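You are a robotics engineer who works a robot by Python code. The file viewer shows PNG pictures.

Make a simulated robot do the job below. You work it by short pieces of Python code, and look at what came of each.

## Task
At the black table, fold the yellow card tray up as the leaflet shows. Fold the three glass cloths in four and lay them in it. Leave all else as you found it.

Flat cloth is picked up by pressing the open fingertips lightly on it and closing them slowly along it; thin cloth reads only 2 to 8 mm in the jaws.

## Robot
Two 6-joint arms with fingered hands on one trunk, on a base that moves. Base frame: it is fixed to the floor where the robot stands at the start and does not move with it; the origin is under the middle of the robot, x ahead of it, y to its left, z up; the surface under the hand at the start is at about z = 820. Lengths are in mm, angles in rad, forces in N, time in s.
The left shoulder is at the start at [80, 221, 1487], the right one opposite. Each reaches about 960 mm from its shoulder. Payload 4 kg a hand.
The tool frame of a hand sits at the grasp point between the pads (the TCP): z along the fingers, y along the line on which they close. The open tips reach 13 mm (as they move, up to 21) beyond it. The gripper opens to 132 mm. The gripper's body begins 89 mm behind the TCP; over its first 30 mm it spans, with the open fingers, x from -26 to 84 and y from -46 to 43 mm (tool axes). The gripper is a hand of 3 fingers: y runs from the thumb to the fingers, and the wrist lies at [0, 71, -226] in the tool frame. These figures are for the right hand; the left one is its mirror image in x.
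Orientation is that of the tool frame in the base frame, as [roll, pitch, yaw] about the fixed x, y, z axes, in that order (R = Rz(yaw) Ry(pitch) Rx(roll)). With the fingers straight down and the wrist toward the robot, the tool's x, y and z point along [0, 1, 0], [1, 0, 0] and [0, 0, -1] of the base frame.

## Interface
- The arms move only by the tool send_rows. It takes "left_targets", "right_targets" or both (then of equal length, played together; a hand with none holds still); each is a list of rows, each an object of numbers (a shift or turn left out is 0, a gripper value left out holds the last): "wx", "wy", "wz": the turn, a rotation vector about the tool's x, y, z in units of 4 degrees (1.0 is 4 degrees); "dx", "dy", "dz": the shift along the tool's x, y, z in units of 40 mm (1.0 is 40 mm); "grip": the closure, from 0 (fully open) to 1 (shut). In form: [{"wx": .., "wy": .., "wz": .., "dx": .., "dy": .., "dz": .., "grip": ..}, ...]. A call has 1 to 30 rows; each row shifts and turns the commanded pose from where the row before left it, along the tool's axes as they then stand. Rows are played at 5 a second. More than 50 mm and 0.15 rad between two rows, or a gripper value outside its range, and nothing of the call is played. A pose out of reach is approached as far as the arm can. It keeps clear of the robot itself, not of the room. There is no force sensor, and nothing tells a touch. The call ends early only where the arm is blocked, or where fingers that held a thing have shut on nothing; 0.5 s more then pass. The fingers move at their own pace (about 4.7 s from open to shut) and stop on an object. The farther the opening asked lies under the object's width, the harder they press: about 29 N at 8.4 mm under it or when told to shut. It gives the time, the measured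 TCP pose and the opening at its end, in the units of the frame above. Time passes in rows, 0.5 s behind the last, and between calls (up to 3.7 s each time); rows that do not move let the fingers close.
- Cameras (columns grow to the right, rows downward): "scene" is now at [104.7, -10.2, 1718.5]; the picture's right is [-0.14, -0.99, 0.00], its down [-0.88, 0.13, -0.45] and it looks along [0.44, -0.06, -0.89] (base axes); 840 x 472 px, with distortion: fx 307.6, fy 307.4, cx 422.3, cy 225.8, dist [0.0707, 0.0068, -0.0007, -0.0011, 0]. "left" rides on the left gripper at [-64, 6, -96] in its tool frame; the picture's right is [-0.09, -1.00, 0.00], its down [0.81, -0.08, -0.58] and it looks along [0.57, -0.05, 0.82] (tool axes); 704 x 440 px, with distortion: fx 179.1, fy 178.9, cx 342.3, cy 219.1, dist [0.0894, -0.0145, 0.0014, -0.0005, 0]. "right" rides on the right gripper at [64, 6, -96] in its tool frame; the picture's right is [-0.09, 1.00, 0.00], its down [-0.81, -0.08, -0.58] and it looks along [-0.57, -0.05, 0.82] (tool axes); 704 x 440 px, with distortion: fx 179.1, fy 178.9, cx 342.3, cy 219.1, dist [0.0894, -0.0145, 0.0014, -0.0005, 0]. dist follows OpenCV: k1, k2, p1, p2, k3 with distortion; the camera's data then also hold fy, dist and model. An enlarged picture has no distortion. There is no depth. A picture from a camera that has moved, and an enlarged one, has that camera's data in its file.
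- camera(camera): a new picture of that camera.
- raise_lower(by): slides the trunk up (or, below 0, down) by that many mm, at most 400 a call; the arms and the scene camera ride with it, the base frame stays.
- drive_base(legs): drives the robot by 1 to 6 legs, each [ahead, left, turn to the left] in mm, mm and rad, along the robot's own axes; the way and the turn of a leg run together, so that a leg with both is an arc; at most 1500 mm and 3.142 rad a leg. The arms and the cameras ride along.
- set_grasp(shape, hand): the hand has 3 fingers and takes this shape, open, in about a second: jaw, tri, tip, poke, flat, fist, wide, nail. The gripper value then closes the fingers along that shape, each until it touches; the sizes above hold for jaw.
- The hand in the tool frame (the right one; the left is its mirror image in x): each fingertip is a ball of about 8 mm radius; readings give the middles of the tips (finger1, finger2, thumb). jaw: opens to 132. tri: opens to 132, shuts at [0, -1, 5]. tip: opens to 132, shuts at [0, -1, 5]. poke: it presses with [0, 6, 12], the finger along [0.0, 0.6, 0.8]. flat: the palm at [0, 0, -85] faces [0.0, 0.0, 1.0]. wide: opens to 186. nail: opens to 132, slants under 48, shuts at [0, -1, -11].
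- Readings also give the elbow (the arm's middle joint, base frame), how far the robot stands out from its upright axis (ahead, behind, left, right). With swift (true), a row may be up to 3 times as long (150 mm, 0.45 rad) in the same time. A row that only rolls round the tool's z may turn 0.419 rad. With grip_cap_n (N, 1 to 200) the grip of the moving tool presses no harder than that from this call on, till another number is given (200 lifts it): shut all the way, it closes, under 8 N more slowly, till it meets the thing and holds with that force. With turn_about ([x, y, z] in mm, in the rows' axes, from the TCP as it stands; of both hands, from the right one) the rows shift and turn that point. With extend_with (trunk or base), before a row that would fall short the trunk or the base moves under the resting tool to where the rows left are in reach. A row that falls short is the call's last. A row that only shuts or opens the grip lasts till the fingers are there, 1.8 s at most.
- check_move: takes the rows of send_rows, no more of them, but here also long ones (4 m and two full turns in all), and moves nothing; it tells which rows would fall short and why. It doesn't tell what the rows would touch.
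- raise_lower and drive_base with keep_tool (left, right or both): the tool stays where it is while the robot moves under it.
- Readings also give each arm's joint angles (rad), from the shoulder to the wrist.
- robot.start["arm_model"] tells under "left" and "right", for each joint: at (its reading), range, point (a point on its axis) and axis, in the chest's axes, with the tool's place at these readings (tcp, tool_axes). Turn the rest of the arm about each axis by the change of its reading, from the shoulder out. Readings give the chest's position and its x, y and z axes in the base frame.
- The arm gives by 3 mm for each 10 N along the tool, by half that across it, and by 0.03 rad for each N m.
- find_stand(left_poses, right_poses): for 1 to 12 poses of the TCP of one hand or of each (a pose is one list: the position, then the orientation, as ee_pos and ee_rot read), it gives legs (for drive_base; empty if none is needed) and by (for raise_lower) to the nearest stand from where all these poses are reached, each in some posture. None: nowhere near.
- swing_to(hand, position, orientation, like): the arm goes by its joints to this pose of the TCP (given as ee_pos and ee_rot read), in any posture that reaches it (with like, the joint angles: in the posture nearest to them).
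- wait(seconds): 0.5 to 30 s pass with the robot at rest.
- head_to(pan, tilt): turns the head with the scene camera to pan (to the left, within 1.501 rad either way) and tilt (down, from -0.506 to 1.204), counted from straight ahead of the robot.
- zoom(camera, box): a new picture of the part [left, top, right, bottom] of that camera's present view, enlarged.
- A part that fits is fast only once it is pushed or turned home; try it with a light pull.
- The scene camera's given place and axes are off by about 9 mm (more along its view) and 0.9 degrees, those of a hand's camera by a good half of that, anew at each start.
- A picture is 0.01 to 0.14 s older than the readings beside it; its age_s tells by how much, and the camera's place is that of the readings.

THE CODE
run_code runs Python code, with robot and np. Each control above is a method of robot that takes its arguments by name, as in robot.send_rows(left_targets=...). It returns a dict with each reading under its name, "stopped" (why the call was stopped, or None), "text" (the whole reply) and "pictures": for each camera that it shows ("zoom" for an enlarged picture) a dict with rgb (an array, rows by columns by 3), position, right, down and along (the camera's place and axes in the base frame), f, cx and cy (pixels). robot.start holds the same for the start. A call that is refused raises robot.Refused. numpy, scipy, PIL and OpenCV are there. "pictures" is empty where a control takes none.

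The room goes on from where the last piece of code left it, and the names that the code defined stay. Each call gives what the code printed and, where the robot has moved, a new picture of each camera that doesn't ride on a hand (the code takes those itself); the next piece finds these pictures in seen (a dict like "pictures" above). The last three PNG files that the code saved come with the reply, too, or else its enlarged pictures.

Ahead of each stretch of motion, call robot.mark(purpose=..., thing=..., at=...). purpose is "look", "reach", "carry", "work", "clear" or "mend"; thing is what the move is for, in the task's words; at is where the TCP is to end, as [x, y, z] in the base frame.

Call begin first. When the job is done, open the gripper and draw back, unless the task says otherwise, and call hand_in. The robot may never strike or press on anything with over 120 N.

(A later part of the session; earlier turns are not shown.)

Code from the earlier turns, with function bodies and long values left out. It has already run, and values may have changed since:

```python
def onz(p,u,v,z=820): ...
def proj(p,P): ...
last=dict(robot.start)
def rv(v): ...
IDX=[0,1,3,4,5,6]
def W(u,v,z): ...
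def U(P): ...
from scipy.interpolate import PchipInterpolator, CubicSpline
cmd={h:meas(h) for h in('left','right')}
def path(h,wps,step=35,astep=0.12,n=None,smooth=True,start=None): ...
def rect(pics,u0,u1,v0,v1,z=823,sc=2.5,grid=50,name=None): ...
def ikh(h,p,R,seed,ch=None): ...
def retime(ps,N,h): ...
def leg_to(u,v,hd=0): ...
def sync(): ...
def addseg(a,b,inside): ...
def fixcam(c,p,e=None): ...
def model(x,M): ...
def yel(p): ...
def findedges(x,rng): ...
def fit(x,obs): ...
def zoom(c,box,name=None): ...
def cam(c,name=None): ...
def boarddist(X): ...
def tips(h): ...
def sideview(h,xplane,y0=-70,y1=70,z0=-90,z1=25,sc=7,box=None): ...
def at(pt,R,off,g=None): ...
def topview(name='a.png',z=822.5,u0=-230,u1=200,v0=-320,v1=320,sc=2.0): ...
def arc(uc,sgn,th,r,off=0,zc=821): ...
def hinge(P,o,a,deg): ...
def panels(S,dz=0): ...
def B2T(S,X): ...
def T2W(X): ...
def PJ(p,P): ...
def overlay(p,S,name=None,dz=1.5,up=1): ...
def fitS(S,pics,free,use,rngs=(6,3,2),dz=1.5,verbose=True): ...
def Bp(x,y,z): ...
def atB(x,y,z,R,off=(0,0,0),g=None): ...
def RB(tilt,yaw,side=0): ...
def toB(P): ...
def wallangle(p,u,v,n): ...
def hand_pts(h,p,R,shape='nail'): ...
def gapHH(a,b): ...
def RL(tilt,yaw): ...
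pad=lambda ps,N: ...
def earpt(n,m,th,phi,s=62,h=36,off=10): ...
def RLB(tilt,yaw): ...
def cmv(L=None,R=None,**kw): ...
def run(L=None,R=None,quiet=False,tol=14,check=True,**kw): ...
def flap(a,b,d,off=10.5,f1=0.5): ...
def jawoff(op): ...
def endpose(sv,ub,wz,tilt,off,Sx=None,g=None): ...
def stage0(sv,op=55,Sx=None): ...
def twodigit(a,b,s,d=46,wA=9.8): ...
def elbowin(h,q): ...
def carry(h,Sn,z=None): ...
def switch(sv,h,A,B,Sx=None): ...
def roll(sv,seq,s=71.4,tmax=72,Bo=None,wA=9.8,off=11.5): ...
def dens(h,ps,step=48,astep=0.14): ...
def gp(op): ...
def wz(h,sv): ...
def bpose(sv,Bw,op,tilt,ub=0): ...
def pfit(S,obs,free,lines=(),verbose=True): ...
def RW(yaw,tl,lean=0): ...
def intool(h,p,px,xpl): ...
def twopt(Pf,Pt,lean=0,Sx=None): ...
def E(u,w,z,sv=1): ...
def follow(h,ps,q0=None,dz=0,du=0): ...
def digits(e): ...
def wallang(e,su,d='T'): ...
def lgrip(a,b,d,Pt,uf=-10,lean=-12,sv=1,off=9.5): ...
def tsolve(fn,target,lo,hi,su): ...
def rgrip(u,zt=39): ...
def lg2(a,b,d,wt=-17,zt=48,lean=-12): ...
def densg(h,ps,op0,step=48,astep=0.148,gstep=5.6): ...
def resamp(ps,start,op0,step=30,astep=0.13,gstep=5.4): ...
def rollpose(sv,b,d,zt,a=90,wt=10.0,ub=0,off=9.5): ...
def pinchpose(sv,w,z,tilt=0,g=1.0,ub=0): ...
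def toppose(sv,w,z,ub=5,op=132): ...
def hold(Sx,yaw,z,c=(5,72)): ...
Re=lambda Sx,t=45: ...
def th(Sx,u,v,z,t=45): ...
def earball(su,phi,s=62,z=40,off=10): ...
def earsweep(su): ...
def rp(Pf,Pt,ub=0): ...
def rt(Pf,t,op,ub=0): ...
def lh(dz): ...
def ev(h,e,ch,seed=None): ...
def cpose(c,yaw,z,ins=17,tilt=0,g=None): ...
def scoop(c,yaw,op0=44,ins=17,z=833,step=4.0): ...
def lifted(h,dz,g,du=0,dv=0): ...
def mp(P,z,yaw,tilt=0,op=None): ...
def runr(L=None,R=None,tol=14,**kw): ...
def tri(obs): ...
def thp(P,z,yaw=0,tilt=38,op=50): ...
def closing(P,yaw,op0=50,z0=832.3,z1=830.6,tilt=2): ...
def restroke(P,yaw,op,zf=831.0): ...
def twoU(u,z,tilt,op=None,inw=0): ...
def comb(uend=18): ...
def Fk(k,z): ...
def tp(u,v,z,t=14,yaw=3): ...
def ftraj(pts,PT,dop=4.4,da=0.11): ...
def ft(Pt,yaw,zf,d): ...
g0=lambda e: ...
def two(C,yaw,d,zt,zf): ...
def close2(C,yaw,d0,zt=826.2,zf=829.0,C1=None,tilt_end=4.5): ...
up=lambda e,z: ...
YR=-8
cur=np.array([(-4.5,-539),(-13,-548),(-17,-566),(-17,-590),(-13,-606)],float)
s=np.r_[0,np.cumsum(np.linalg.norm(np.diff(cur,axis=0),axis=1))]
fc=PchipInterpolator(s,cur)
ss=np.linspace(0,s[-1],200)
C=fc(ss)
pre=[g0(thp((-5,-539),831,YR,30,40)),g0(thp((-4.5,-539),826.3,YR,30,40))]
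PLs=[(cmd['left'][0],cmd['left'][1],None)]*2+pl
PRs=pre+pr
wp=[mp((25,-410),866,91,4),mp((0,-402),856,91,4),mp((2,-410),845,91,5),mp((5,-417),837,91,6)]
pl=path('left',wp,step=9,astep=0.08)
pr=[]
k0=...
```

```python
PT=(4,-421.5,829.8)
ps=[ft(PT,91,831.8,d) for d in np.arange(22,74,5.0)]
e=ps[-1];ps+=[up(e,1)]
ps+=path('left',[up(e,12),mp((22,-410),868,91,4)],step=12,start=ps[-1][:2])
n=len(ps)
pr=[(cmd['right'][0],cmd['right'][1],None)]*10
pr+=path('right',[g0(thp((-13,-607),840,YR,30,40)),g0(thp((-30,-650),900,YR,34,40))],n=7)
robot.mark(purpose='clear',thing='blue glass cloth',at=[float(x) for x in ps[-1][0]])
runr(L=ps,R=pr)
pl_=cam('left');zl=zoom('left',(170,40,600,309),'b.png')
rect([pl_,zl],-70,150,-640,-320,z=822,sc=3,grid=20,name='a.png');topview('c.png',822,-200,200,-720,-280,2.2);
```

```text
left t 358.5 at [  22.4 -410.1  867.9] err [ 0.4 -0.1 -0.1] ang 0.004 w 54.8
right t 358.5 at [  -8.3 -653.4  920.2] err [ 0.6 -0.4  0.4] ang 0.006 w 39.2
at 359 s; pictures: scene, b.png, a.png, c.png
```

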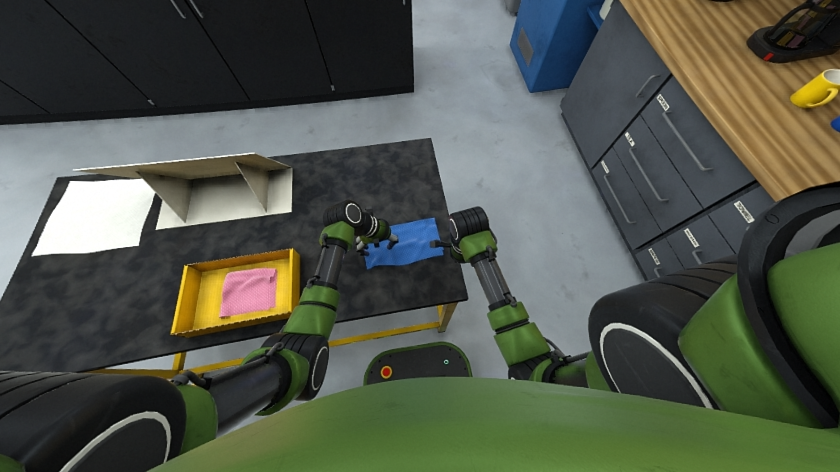

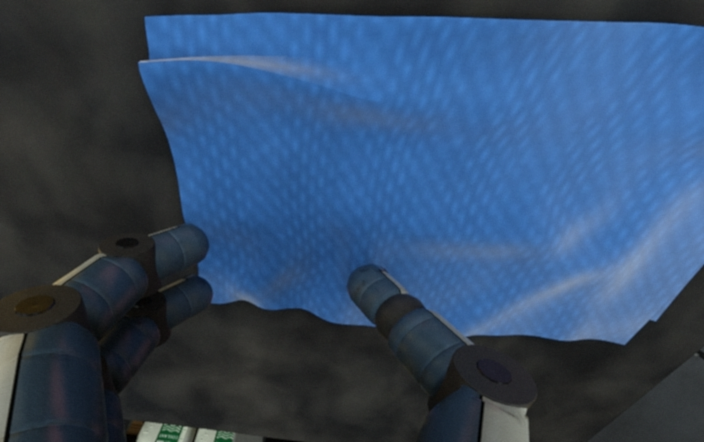

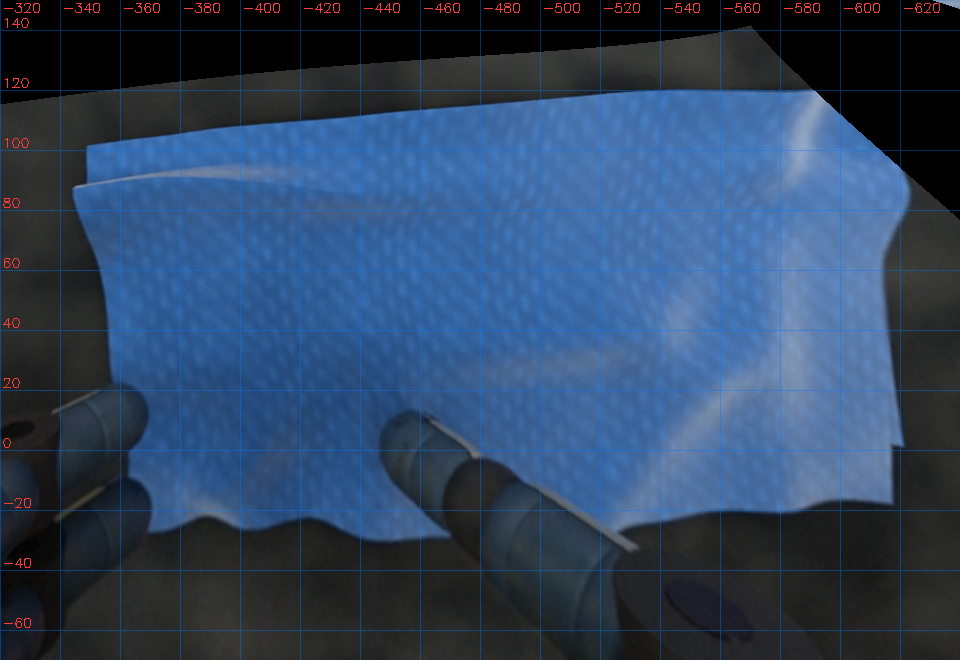

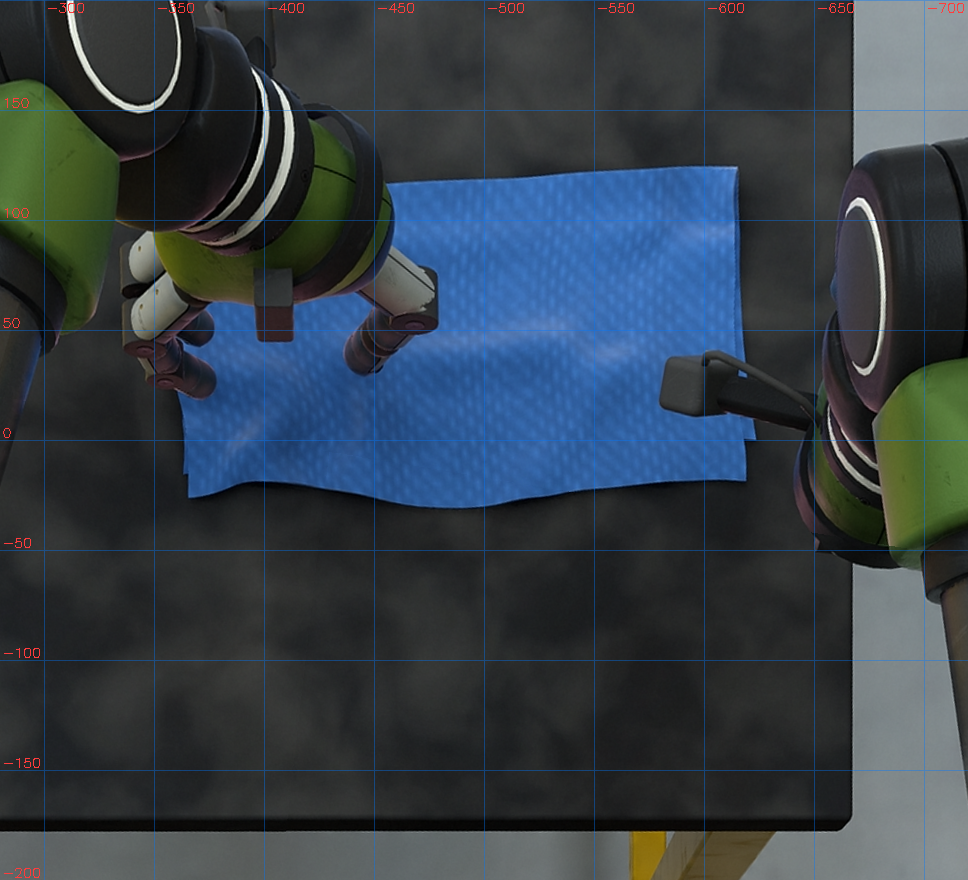

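```python
CB=(48,-494);e=two(CB,94,72,826.8,829.4)
ps=path('left',[up(two((42,-475),93,72,826.8,829.4),24),up(e,9),e],step=16,astep=0.1)+[e]
cl=close2(CB,94,72,826.8,829.4)
assert min(gapHH(hand_pts('left',a[0],a[1],'jaw'),hand_pts('right',*cmd['right'],'jaw')) for a in ps)>12
robot.mark(purpose='reach',thing='blue glass cloth',at=[float(x) for x in e[0]])
runr(L=ps+cl);print(tips('left'),last['left_fingertips'])
pl_=cam('left');zl=zoom('left',(120,10,580,298),'b.png')
rect([pl_,zl],-70,150,-640,-320,z=822,sc=3,grid=20,name='a.png');topview('c.png',822,-200,200,-720,-280,2.2);
```

```text
STOP stopped in row 24 (left hand): the held thing left the tool; the comma 0.0 39.2
left t 365.9 at [  48.7 -493.8  833.6] err [0.7 0.1 1.4] ang 0.002 w 0.0
[[  60.4 -494.5  830.9]
 [  37.  -497.2  830.4]
 [  48.  -491.6  832.8]] [[-11.6, -1.7, 2.6], [11.9, -2.8, 3.0], [0.5, 2.2, 1.0]]
at 368 s; pictures: scene, b.png, a.png, c.png
```

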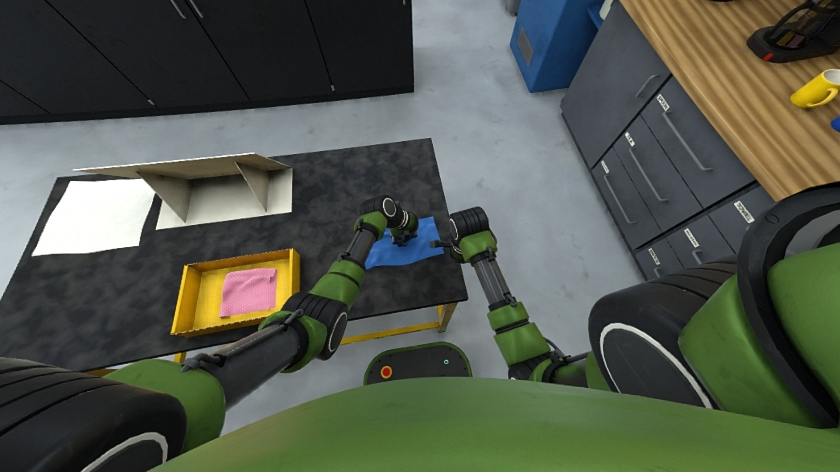

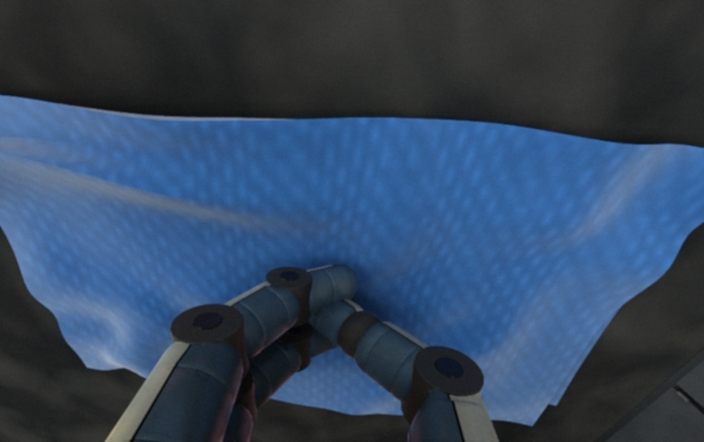

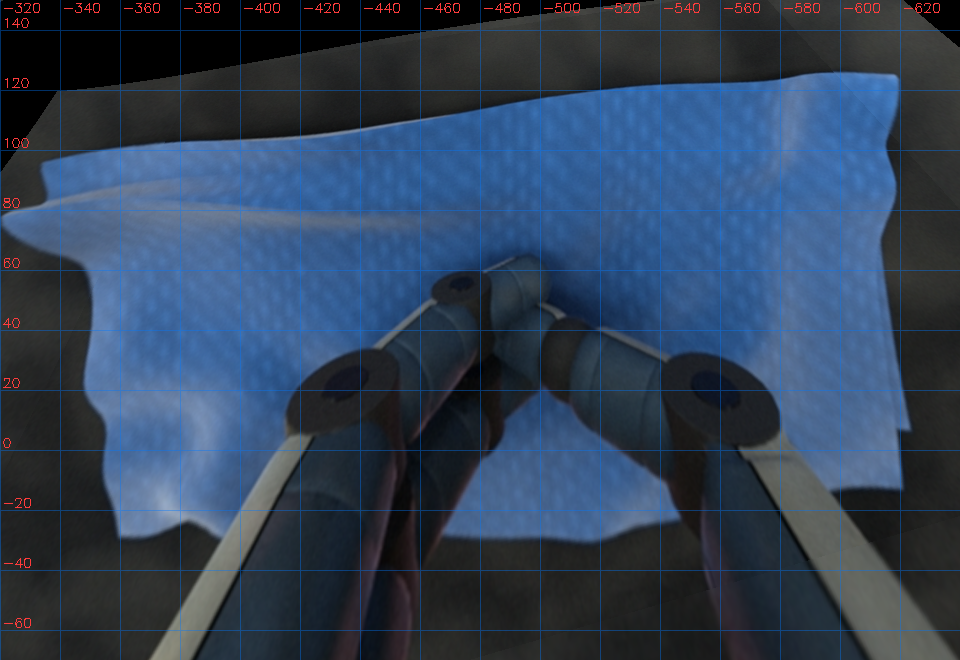

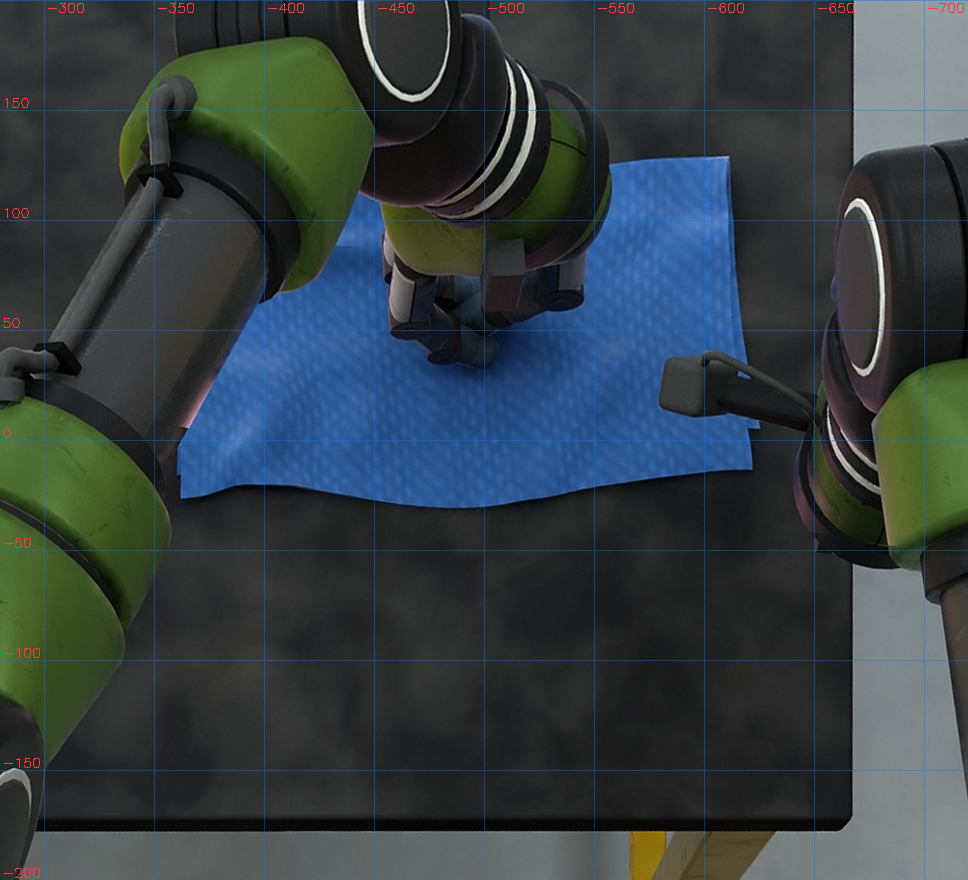

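```python
CB=(48,-493)
ps=[mp(CB,z,94,2,op) for z,op in[(838,56),(840,56)]]+[mp(CB,840,94,2,56)]*1
ps+=[mp(CB,z,94,2,56) for z in(840,840,839.5,839,838.5,837.5,836,834,832.6)]
def cl3(C,yaw,op0,ops,z0=832.6,z1=830.8,tilt=1.5): return [mp(C,z1+(z0-z1)*max(o-10,0)/(op0-10),yaw,tilt,o) for o in ops]
robot.mark(purpose='mend',thing='blue glass cloth',at=[float(x) for x in ps[-1][0]])
runr(L=ps+cl3(CB,94,56,[56,52.5,49,45.5,42,38.5,35,31.5]));print(tips('left'),last['left_fingertips'])
pl_=cam('left');zl=zoom('left',(120,10,580,298),'b.png')
rect([pl_,zl],-70,150,-640,-320,z=822,sc=3,grid=20,name='a.png');
```

```text
left t 374.9 at [  47.9 -493.3  832.5] err [-0.1 -0.3  0.9] ang 0.005 w 18.0
[[  58.7 -479.8  830. ]
 [  35.8 -482.2  829.8]
 [  47.6 -503.7  831.2]] [[-11.7, 12.6, 2.9], [11.3, 11.9, 2.9], [1.1, -10.4, 1.0]]
at 375 s; pictures: scene, b.png, a.png
```

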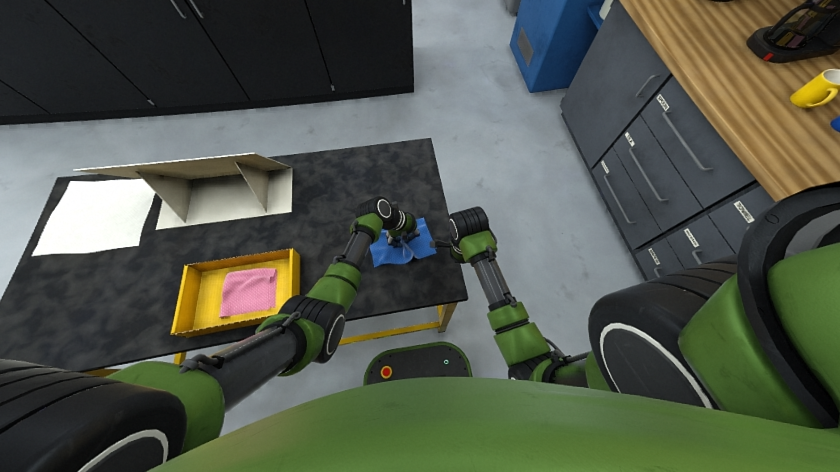

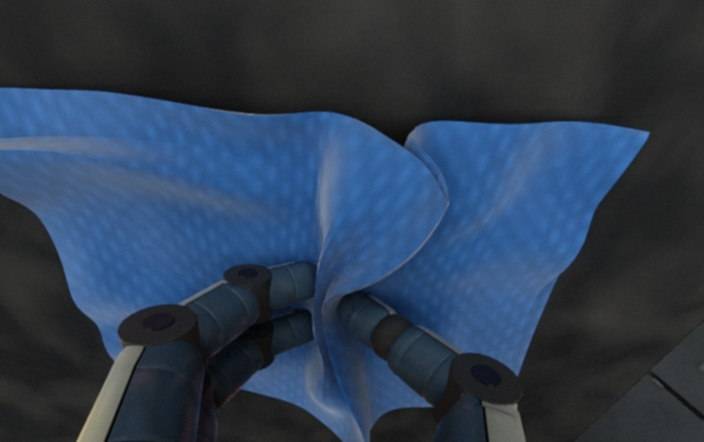

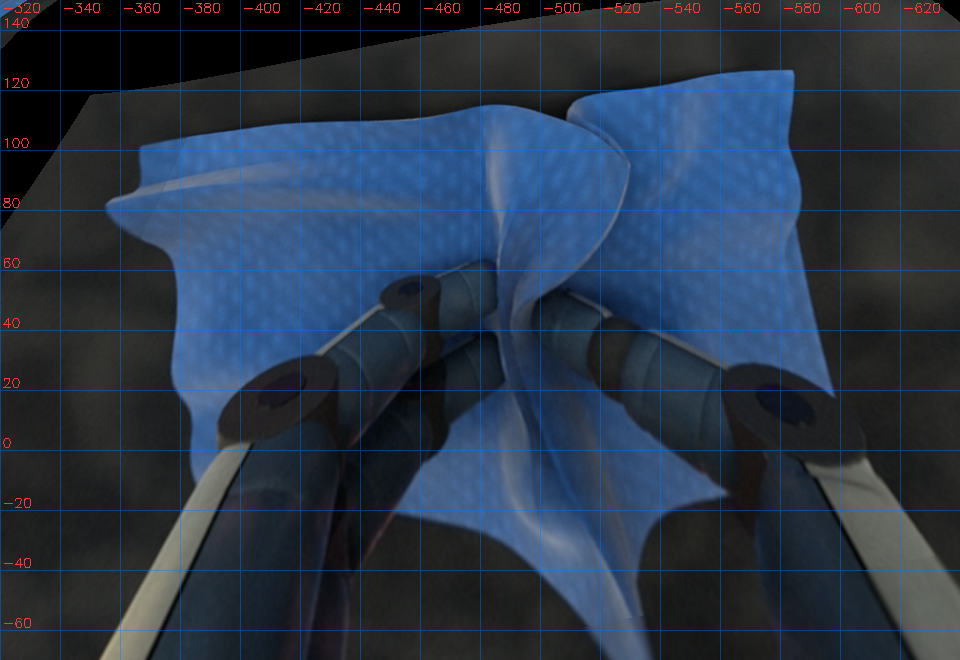

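```python
ps=cl3(CB,94,56,[14,8,0,0])
ps=[(p,R,1.0) for p,R,g in ps]
lift=path('left',[mp((48,-492),848,94,2),mp((46,-488),900,93,2)],step=16,start=ps[-1][:2])
robot.mark(purpose='carry',thing='blue glass cloth',at=[float(x) for x in lift[-1][0]])
runr(L=ps+lift);print(tips('left'),last['left_fingertips'])
pl_=cam('left');zl=zoom('left',(120,10,580,298),'b.png')
topview('c.png',822,-200,200,-720,-280,2.2);cam('right','a.png');
```

```text
left t 377.7 at [  46.2 -487.7  899.3] err [ 0.2  0.3 -0.7] ang 0.005 w 13.0
[[  57.9 -478.   896.4]
 [  34.1 -479.3  897.1]
 [  46.1 -495.9  899. ]] [[-12.2, 8.9, 3.3], [11.7, 8.9, 2.4], [0.5, -8.2, 0.0]]
at 378 s; pictures: scene, b.png, c.png, a.png
```

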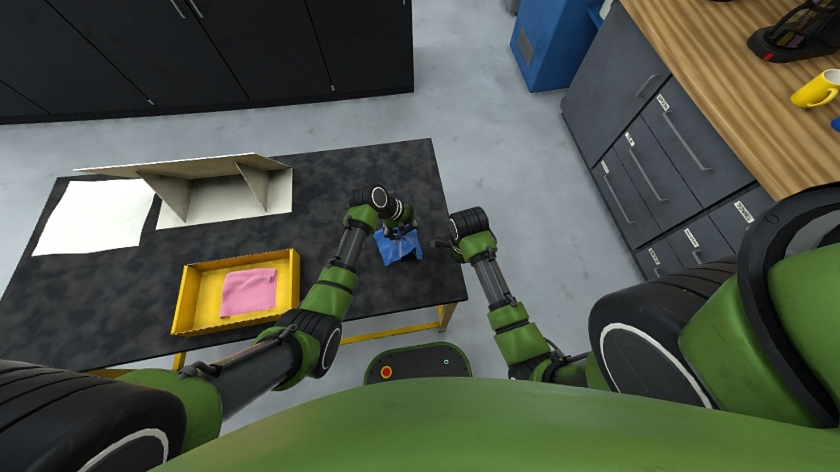

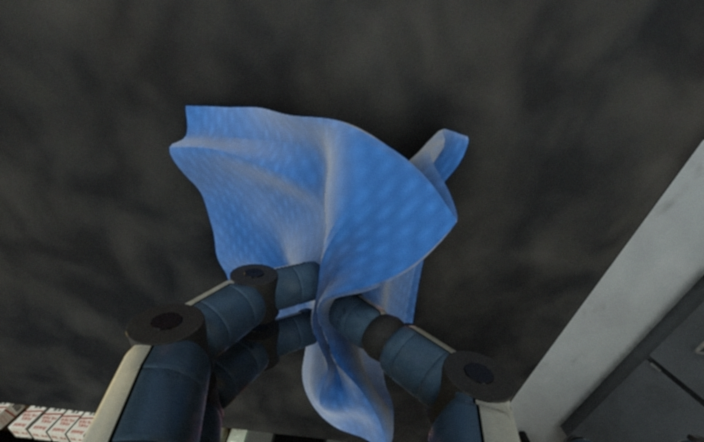

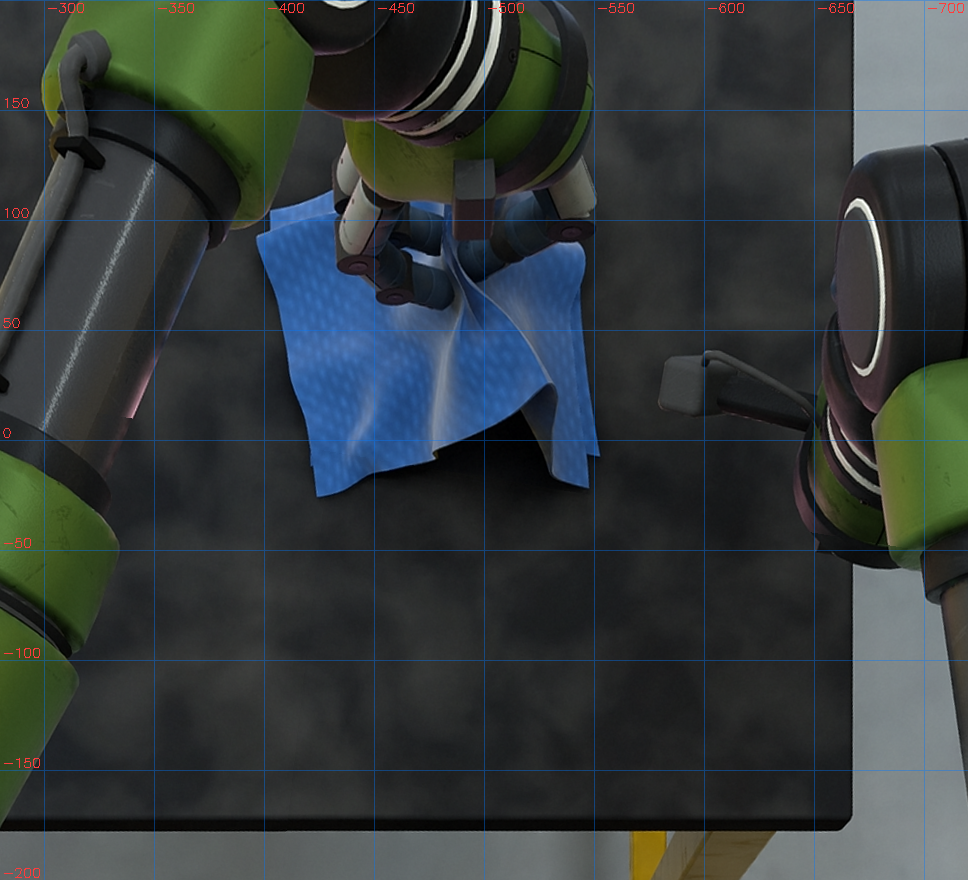

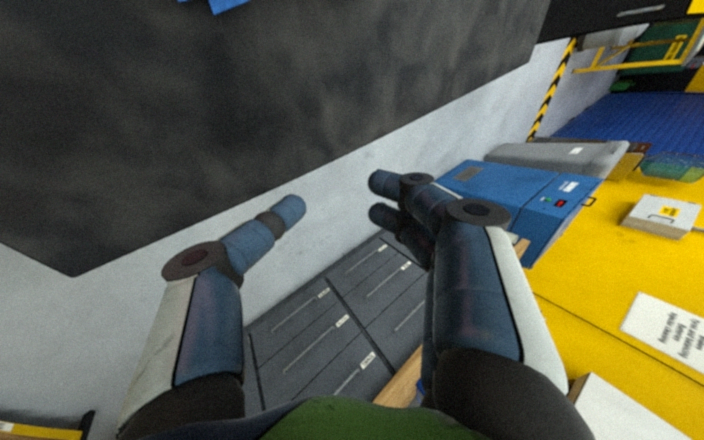

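```python
wp=[mp((42,-478),950,92,2),mp((25,-440),985,91,2),mp((-15,-340),990,90,3),mp((-42,-225),975,90,4)]
pa=path('left',wp,step=26,astep=0.1)
wp2=[mp((-43,-140),936,90,6),mp((-43,-85),912,90,8),mp((-43,-35),890,90,10),mp((-43,4),869,90,11),mp((-43,27),857,90,12)]
pb=path('left',wp2,step=19,astep=0.1,start=pa[-1][:2])
q,w,mm=follow('left',pa+pb);print(np.round(q[IDX],2),w,np.round(mm,2),cmv(pa+pb,None),len(pa),len(pb))
robot.mark(purpose='carry',thing='blue glass cloth',at=[float(x) for x in pb[-1][0]])
runr(L=pa)
pl_=cam('left','a.png');zl=zoom('left',(120,10,580,298),'b.png')
c=cam('scene');uv=proj(c,[W(-42,-170,900)])[0];zoom('scene',(uv[0]-100,uv[1]-60,uv[0]+80,uv[1]+42),'c.png');
```

```text
[ 0.8  0.2  1.2  0.4 -1.7  0.8] 2.4268437084625284e-11 [1.1 1.1 0.7 2.2 0.1 1. ] (True, 'every row is in reach') 13 15
left t 380.8 at [ -42.3 -224.   973.7] err [-0.3  1.  -1.3] ang 0.009 w 13.0
at 382 s; pictures: scene, a.png, b.png, c.png
```

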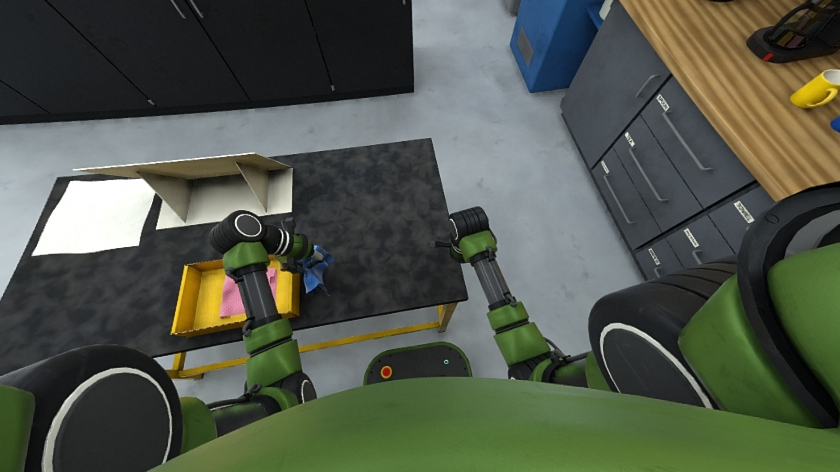

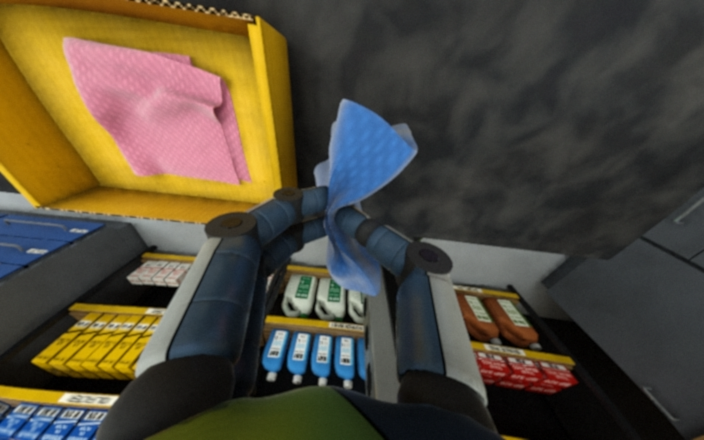

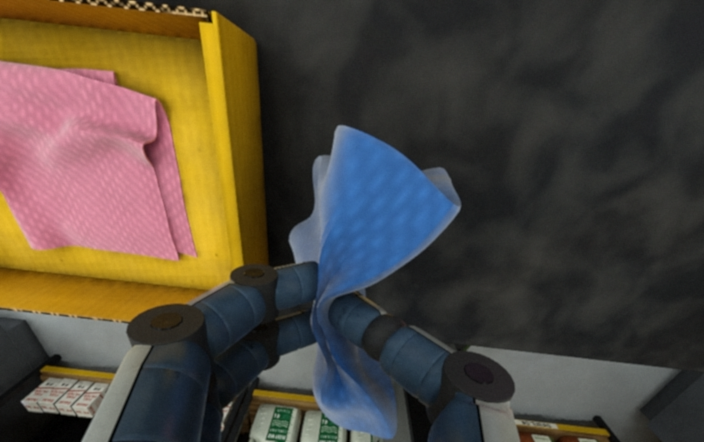

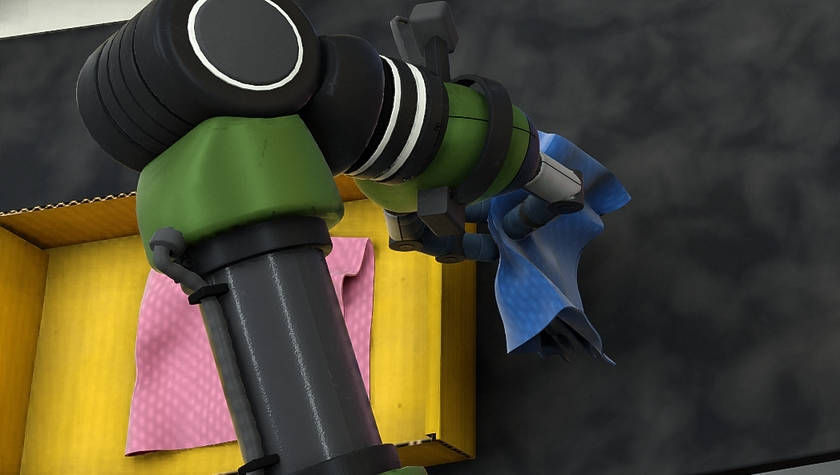

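```python
wp2=[mp((-38,-140),936,90,6),mp((-37,-85),912,90,8),mp((-37,-35),890,90,10),mp((-37,4),869,90,11),mp((-37,27),858,90,12)]
pb=path('left',wp2,step=19,astep=0.1)
runr(L=pb)
pl_=cam('left','a.png');zl=zoom('left',(170,40,600,309),'b.png')
c=cam('scene');uv=proj(c,[W(-42,-30,850)])[0];zoom('scene',(uv[0]-80,uv[1]-50,uv[0]+80,uv[1]+42),'c.png');
```

```text
left t 386.2 at [-36.4  27.9 856.7] err [ 0.6  0.9 -1.3] ang 0.005 w 13.0
at 386 s; pictures: scene, a.png, b.png, c.png
```

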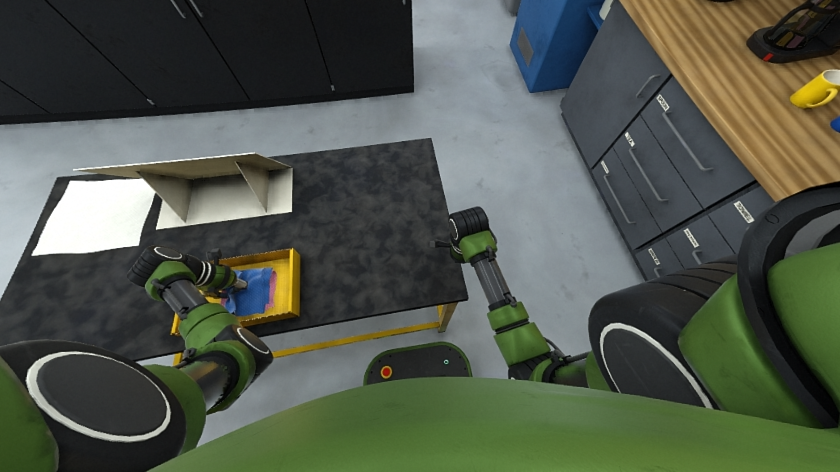

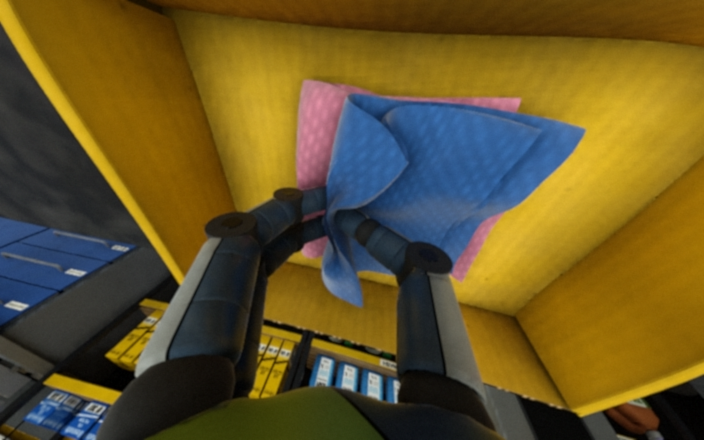

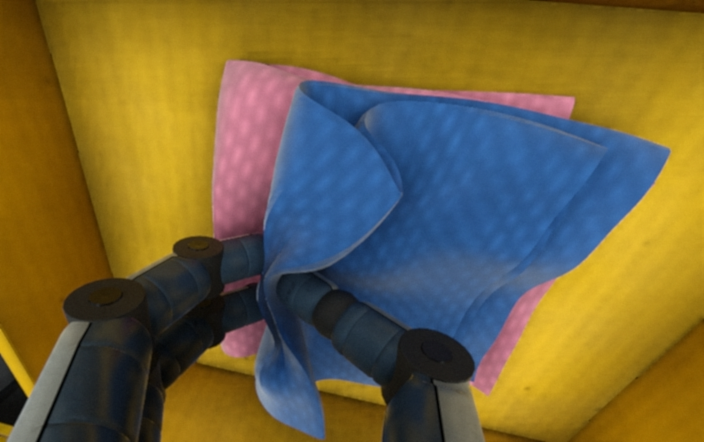

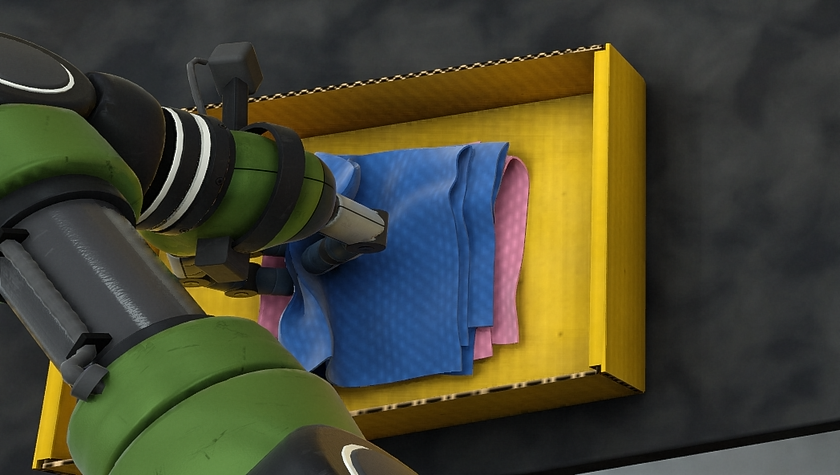

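```python
pb=path('left',[mp((-37,21),853.5,90,9),mp((-37,13),850.5,90,5)],n=4)
robot.mark(purpose='carry',thing='blue glass cloth',at=[float(x) for x in pb[-1][0]])
runr(L=pb);print(tips('left'))
zl=zoom('left',(170,40,600,309),'b.png')
c=cam('scene');uv=proj(c,[W(-42,-30,850)])[0];zoom('scene',(uv[0]-80,uv[1]-50,uv[0]+80,uv[1]+42),'c.png');
```

```text
left t 387.6 at [-36.2  14.4 849.5] err [ 0.8  1.4 -1. ] ang 0.005 w 13.0
[[-24.   23.5 847.1]
 [-48.2  23.  846.8]
 [-35.3   7.4 849.1]]
at 388 s; pictures: scene, b.png, c.png
```

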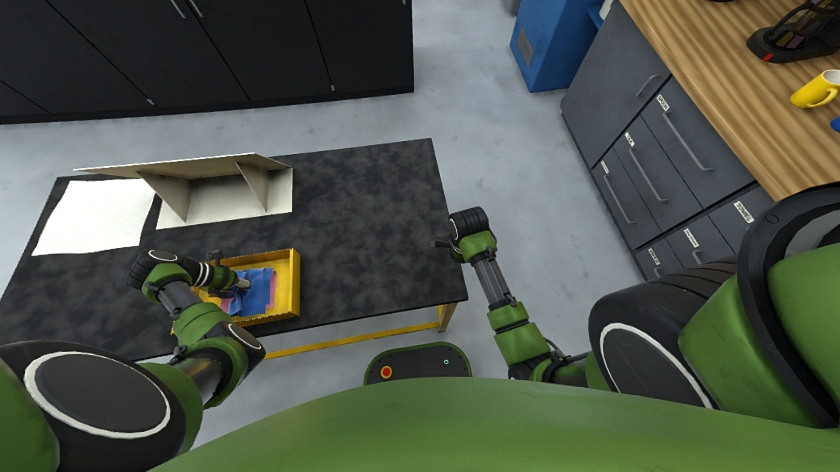

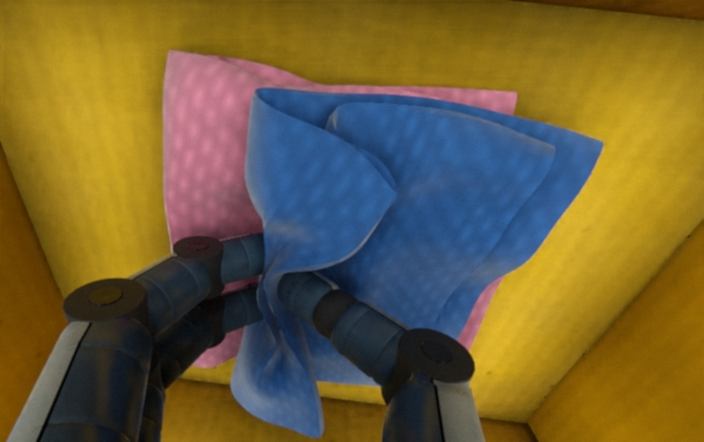

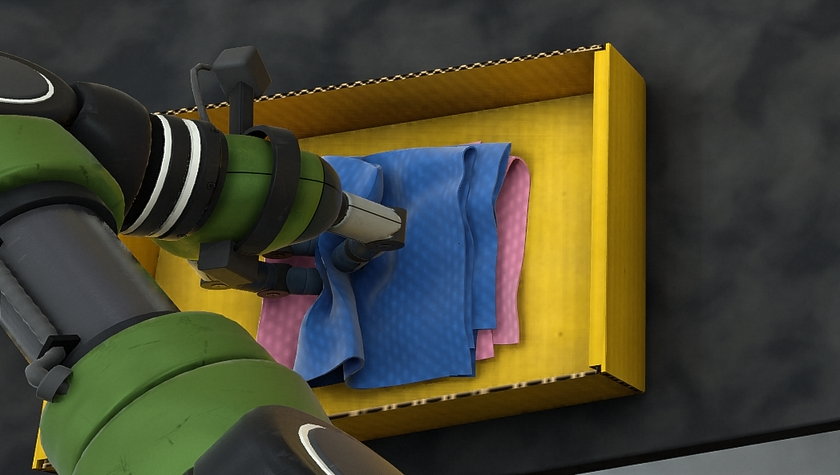

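```python
ps=[thp((-36.5,v),z,90,t,op) for v,z,t,op in[(6,847.5,7,14),(6,848,8,20),(7,849,9,26),(9,850,10,32),(12,851,10,38),(16,852,10,42),(21,853,10,42),(26,854,10,42)]]
robot.mark(purpose='clear',thing='blue glass cloth',at=[float(x) for x in ps[-1][0]])
print(U(ps[-1][0]))
runr(L=ps);print(tips('left'))
zl=zoom('left',(170,40,600,309),'b.png')
c=cam('scene');uv=proj(c,[W(-42,-30,850)])[0];zoom('scene',(uv[0]-80,uv[1]-50,uv[0]+80,uv[1]+42),'c.png');
```

```text
[-36.5  54.5 863.6]
left t 390.4 at [-36.4  55.3 863.1] err [ 0.1  0.9 -0.5] ang 0.008 w 41.4
[[-24.6  85.1 863.2]
 [-48.2  84.6 863. ]
 [-36.6  26.5 853.7]]
at 390 s; pictures: scene, b.png, c.png
```

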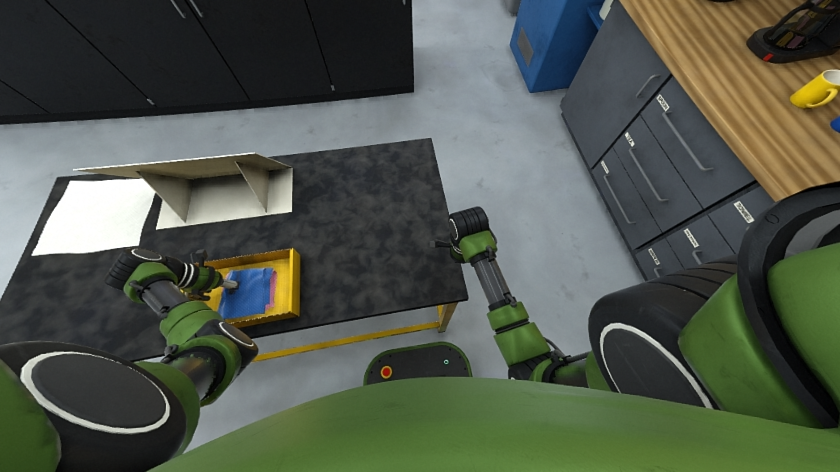

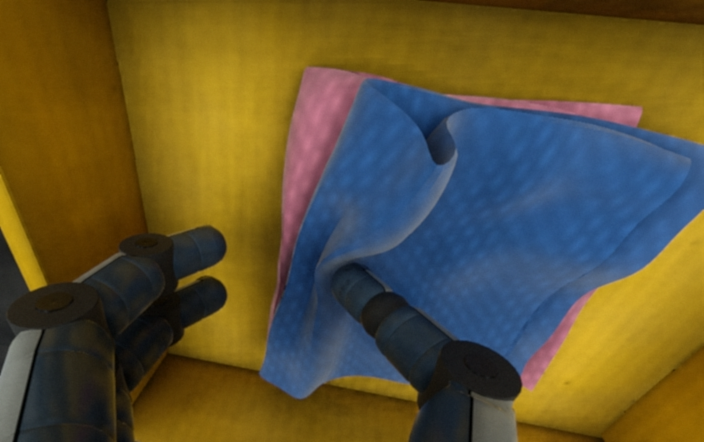

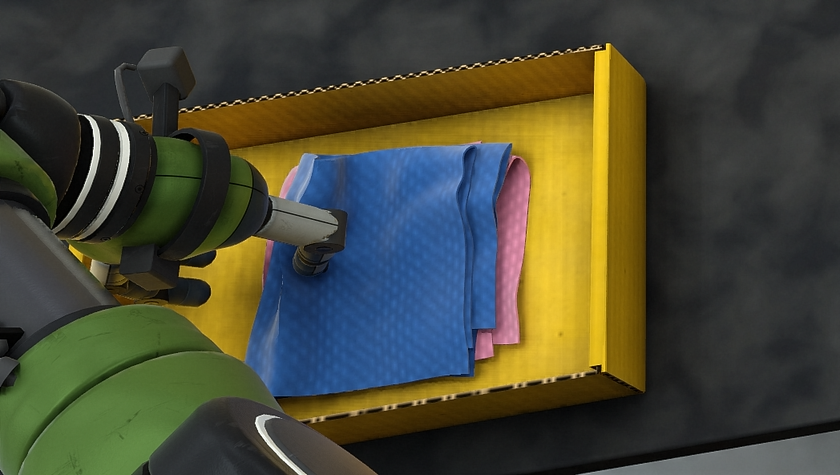

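```python
zs=zoom('scene',(uv[0]-45,uv[1]-30,uv[0]+15,uv[1]+4),'c.png');zl=zoom('left',(350,50,520,156),'b.png')
for z in(840,850,860): print(z,U(onz(zl,360,300,z)),U(onz(zl,330,130,z)),U(onz(zl,170,70,z)))
```

```text
840 [ 20.6   7.7 840. ] [ 37.9  17.5 840. ] [ 41.9  37.7 840. ]
850 [ 21.4  10.3 850. ] [ 37.3  19.4 850. ] [ 41.   37.9 850. ]
860 [ 22.2  12.9 860. ] [ 36.7  21.2 860. ] [ 40.1  38.1 860. ]
at 390 s; pictures: c.png, b.png
```

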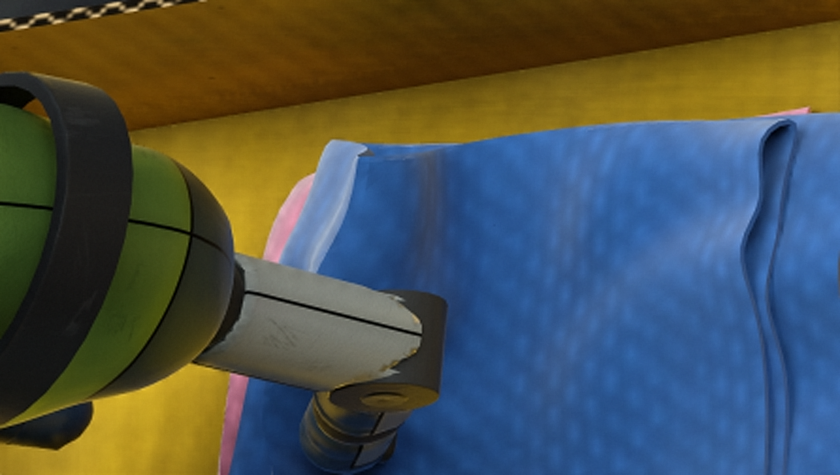

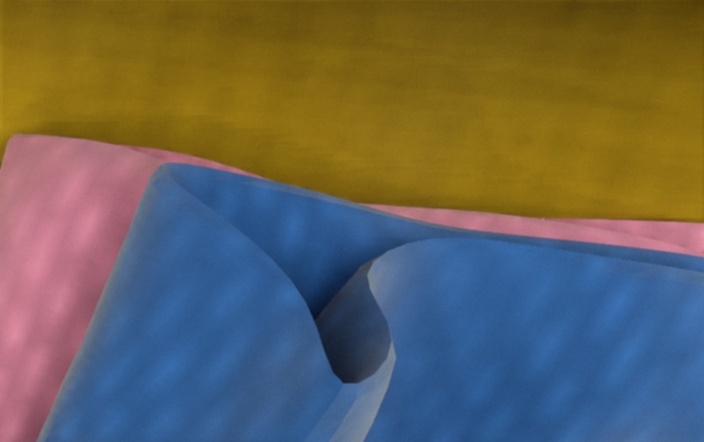

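```python
wp=[thp((-30,4),859,90,14,42),thp((4,-10),859,90,18,42),thp((13,8),856,90,20,42),thp((13,42),856,90,20,42),thp((10,46),875,90,20,42),thp((-10,30),960,85,22,42)]
ps=path('left',[g0(w) for w in wp[:4]],step=11,astep=0.1);ps+=path('left',[g0(w) for w in wp[4:]],step=22,start=ps[-1][:2])
robot.mark(purpose='clear',thing='blue glass cloth',at=[float(x) for x in ps[-1][0]])
runr(L=ps);print(tips('left'))
pl_=cam('left');zl=zoom('left',(200,60,560,285),'b.png')
c=cam('scene');uv=proj(c,[W(-42,-30,850)])[0];zoom('scene',(uv[0]-80,uv[1]-50,uv[0]+80,uv[1]+42),'c.png')
```

```text
left t 394.0 at [ -7.7  56.  975.3] err [0.  0.2 0. ] ang 0.010 w 41.4
[[  6.4  84.  981.5]
 [-17.1  85.6 981.2]
 [-10.2  29.8 960.2]]
at 394 s; pictures: scene, b.png, c.png
```

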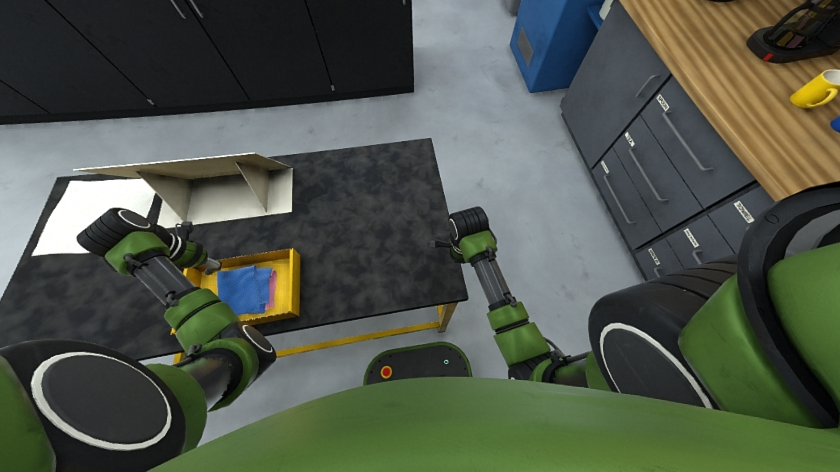

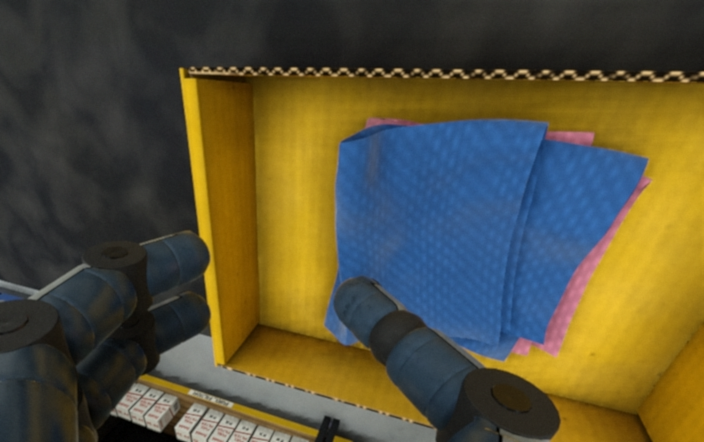

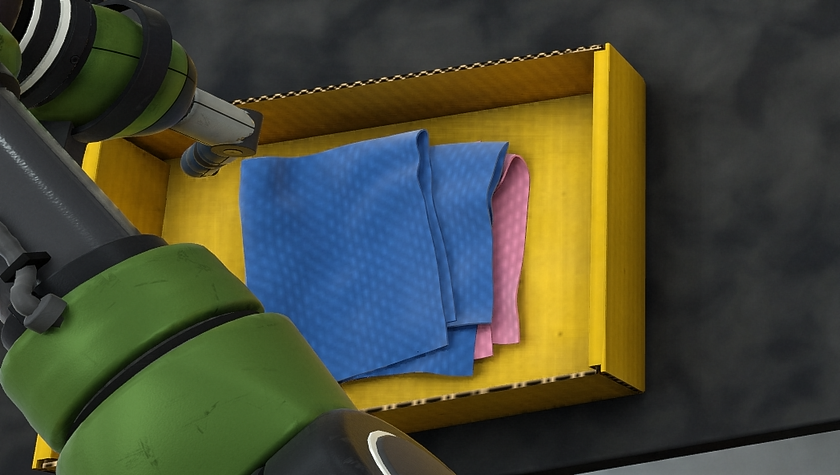

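```python
zs=zoom('scene',(uv[0]-80,uv[1]-50,uv[0]+80,uv[1]+42))
for nm,a,b in[('top far',(424,130),(547,122)),('bot far',(507,142),(647,158)),('top near',(446,347),(501,347)),('bot near a',(492,324),(545,343)),('bot near b',(473,376),(506,360)),('fold far',(241,159),(340,143)),('pink near',(519,344),(557,355))]:
    print(nm,tri([(zs,a),(zl,b)]))
rect([pl_,zl],-150,70,-160,150,z=842,sc=3,grid=20,name='a.png');
```

```text
top far [ 38.5 -29.6 842.8]
bot far [ 25.2 -76.8 835.7]
top near [-96.  -49.7 837.4]
bot near a [-86.7 -73.4 835.1]
bot near b [-112.8  -59.9  825.6]
fold far [ 26.4  63.4 868.1]
pink near [-98.7 -86.  827. ]
at 394 s; pictures: a.png
```

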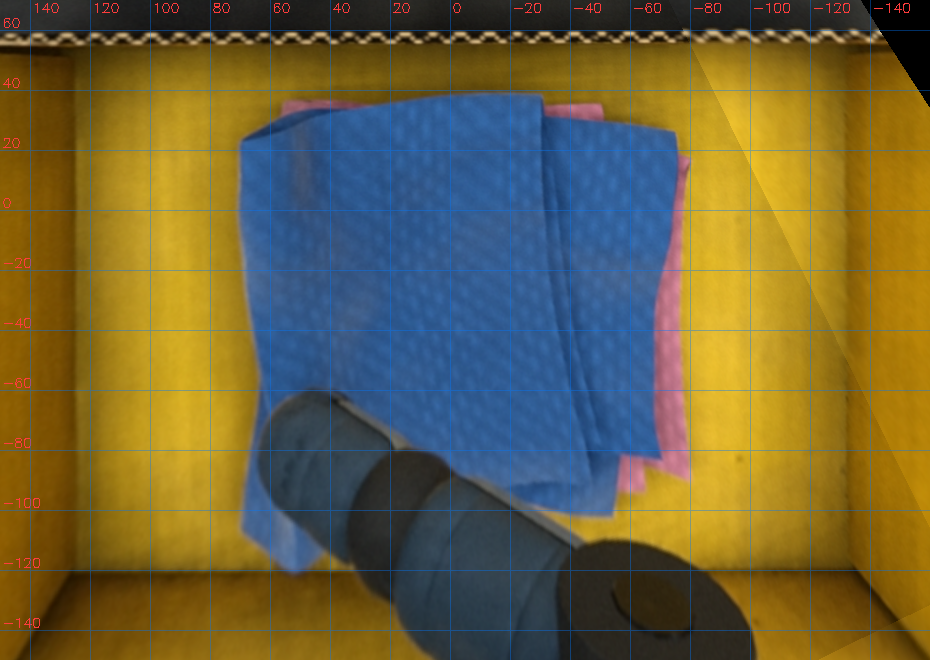

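```python
def fgp(P,z,yaw,tilt,op): return at((P[0],P[1],z),RL(tilt,yaw),jawoff(op)[1],gp(op))
wp=[fgp((8,25),905,88,0,24),fgp((10,2),862,88,-12,24),fgp((10,-4),845.5,88,-14,24)]
ps=path('left',wp,step=20,astep=0.1);ps=[(p,R,gp(24)) for p,R,g in ps]
ps+=[g0(fgp((10-0.8*k,-4-4.5*k),845.5,88,-14,24)) for k in range(0,5)]
robot.mark(purpose='mend',thing='blue glass cloth',at=[float(x) for x in ps[-1][0]])
runr(L=ps);print(tips('left'))
pl_=cam('left');zl=zoom('left',(170,60,560,304),'b.png')
zs=zoom('scene',(uv[0]-80,uv[1]-50,uv[0]+80,uv[1]+42),'c.png')
rect([pl_,zl],-150,70,-160,150,z=839,sc=3,grid=20,name='a.png');
```

```text
left t 397.1 at [  7.  -39.3 854.8] err [ 0.8  0.6 -0.3] ang 0.004 w 23.5
[[ 19.2 -21.7 845. ]
 [ -4.4 -20.1 844.6]
 [  5.5 -60.7 856.1]]
at 397 s; pictures: scene, b.png, c.png, a.png
```

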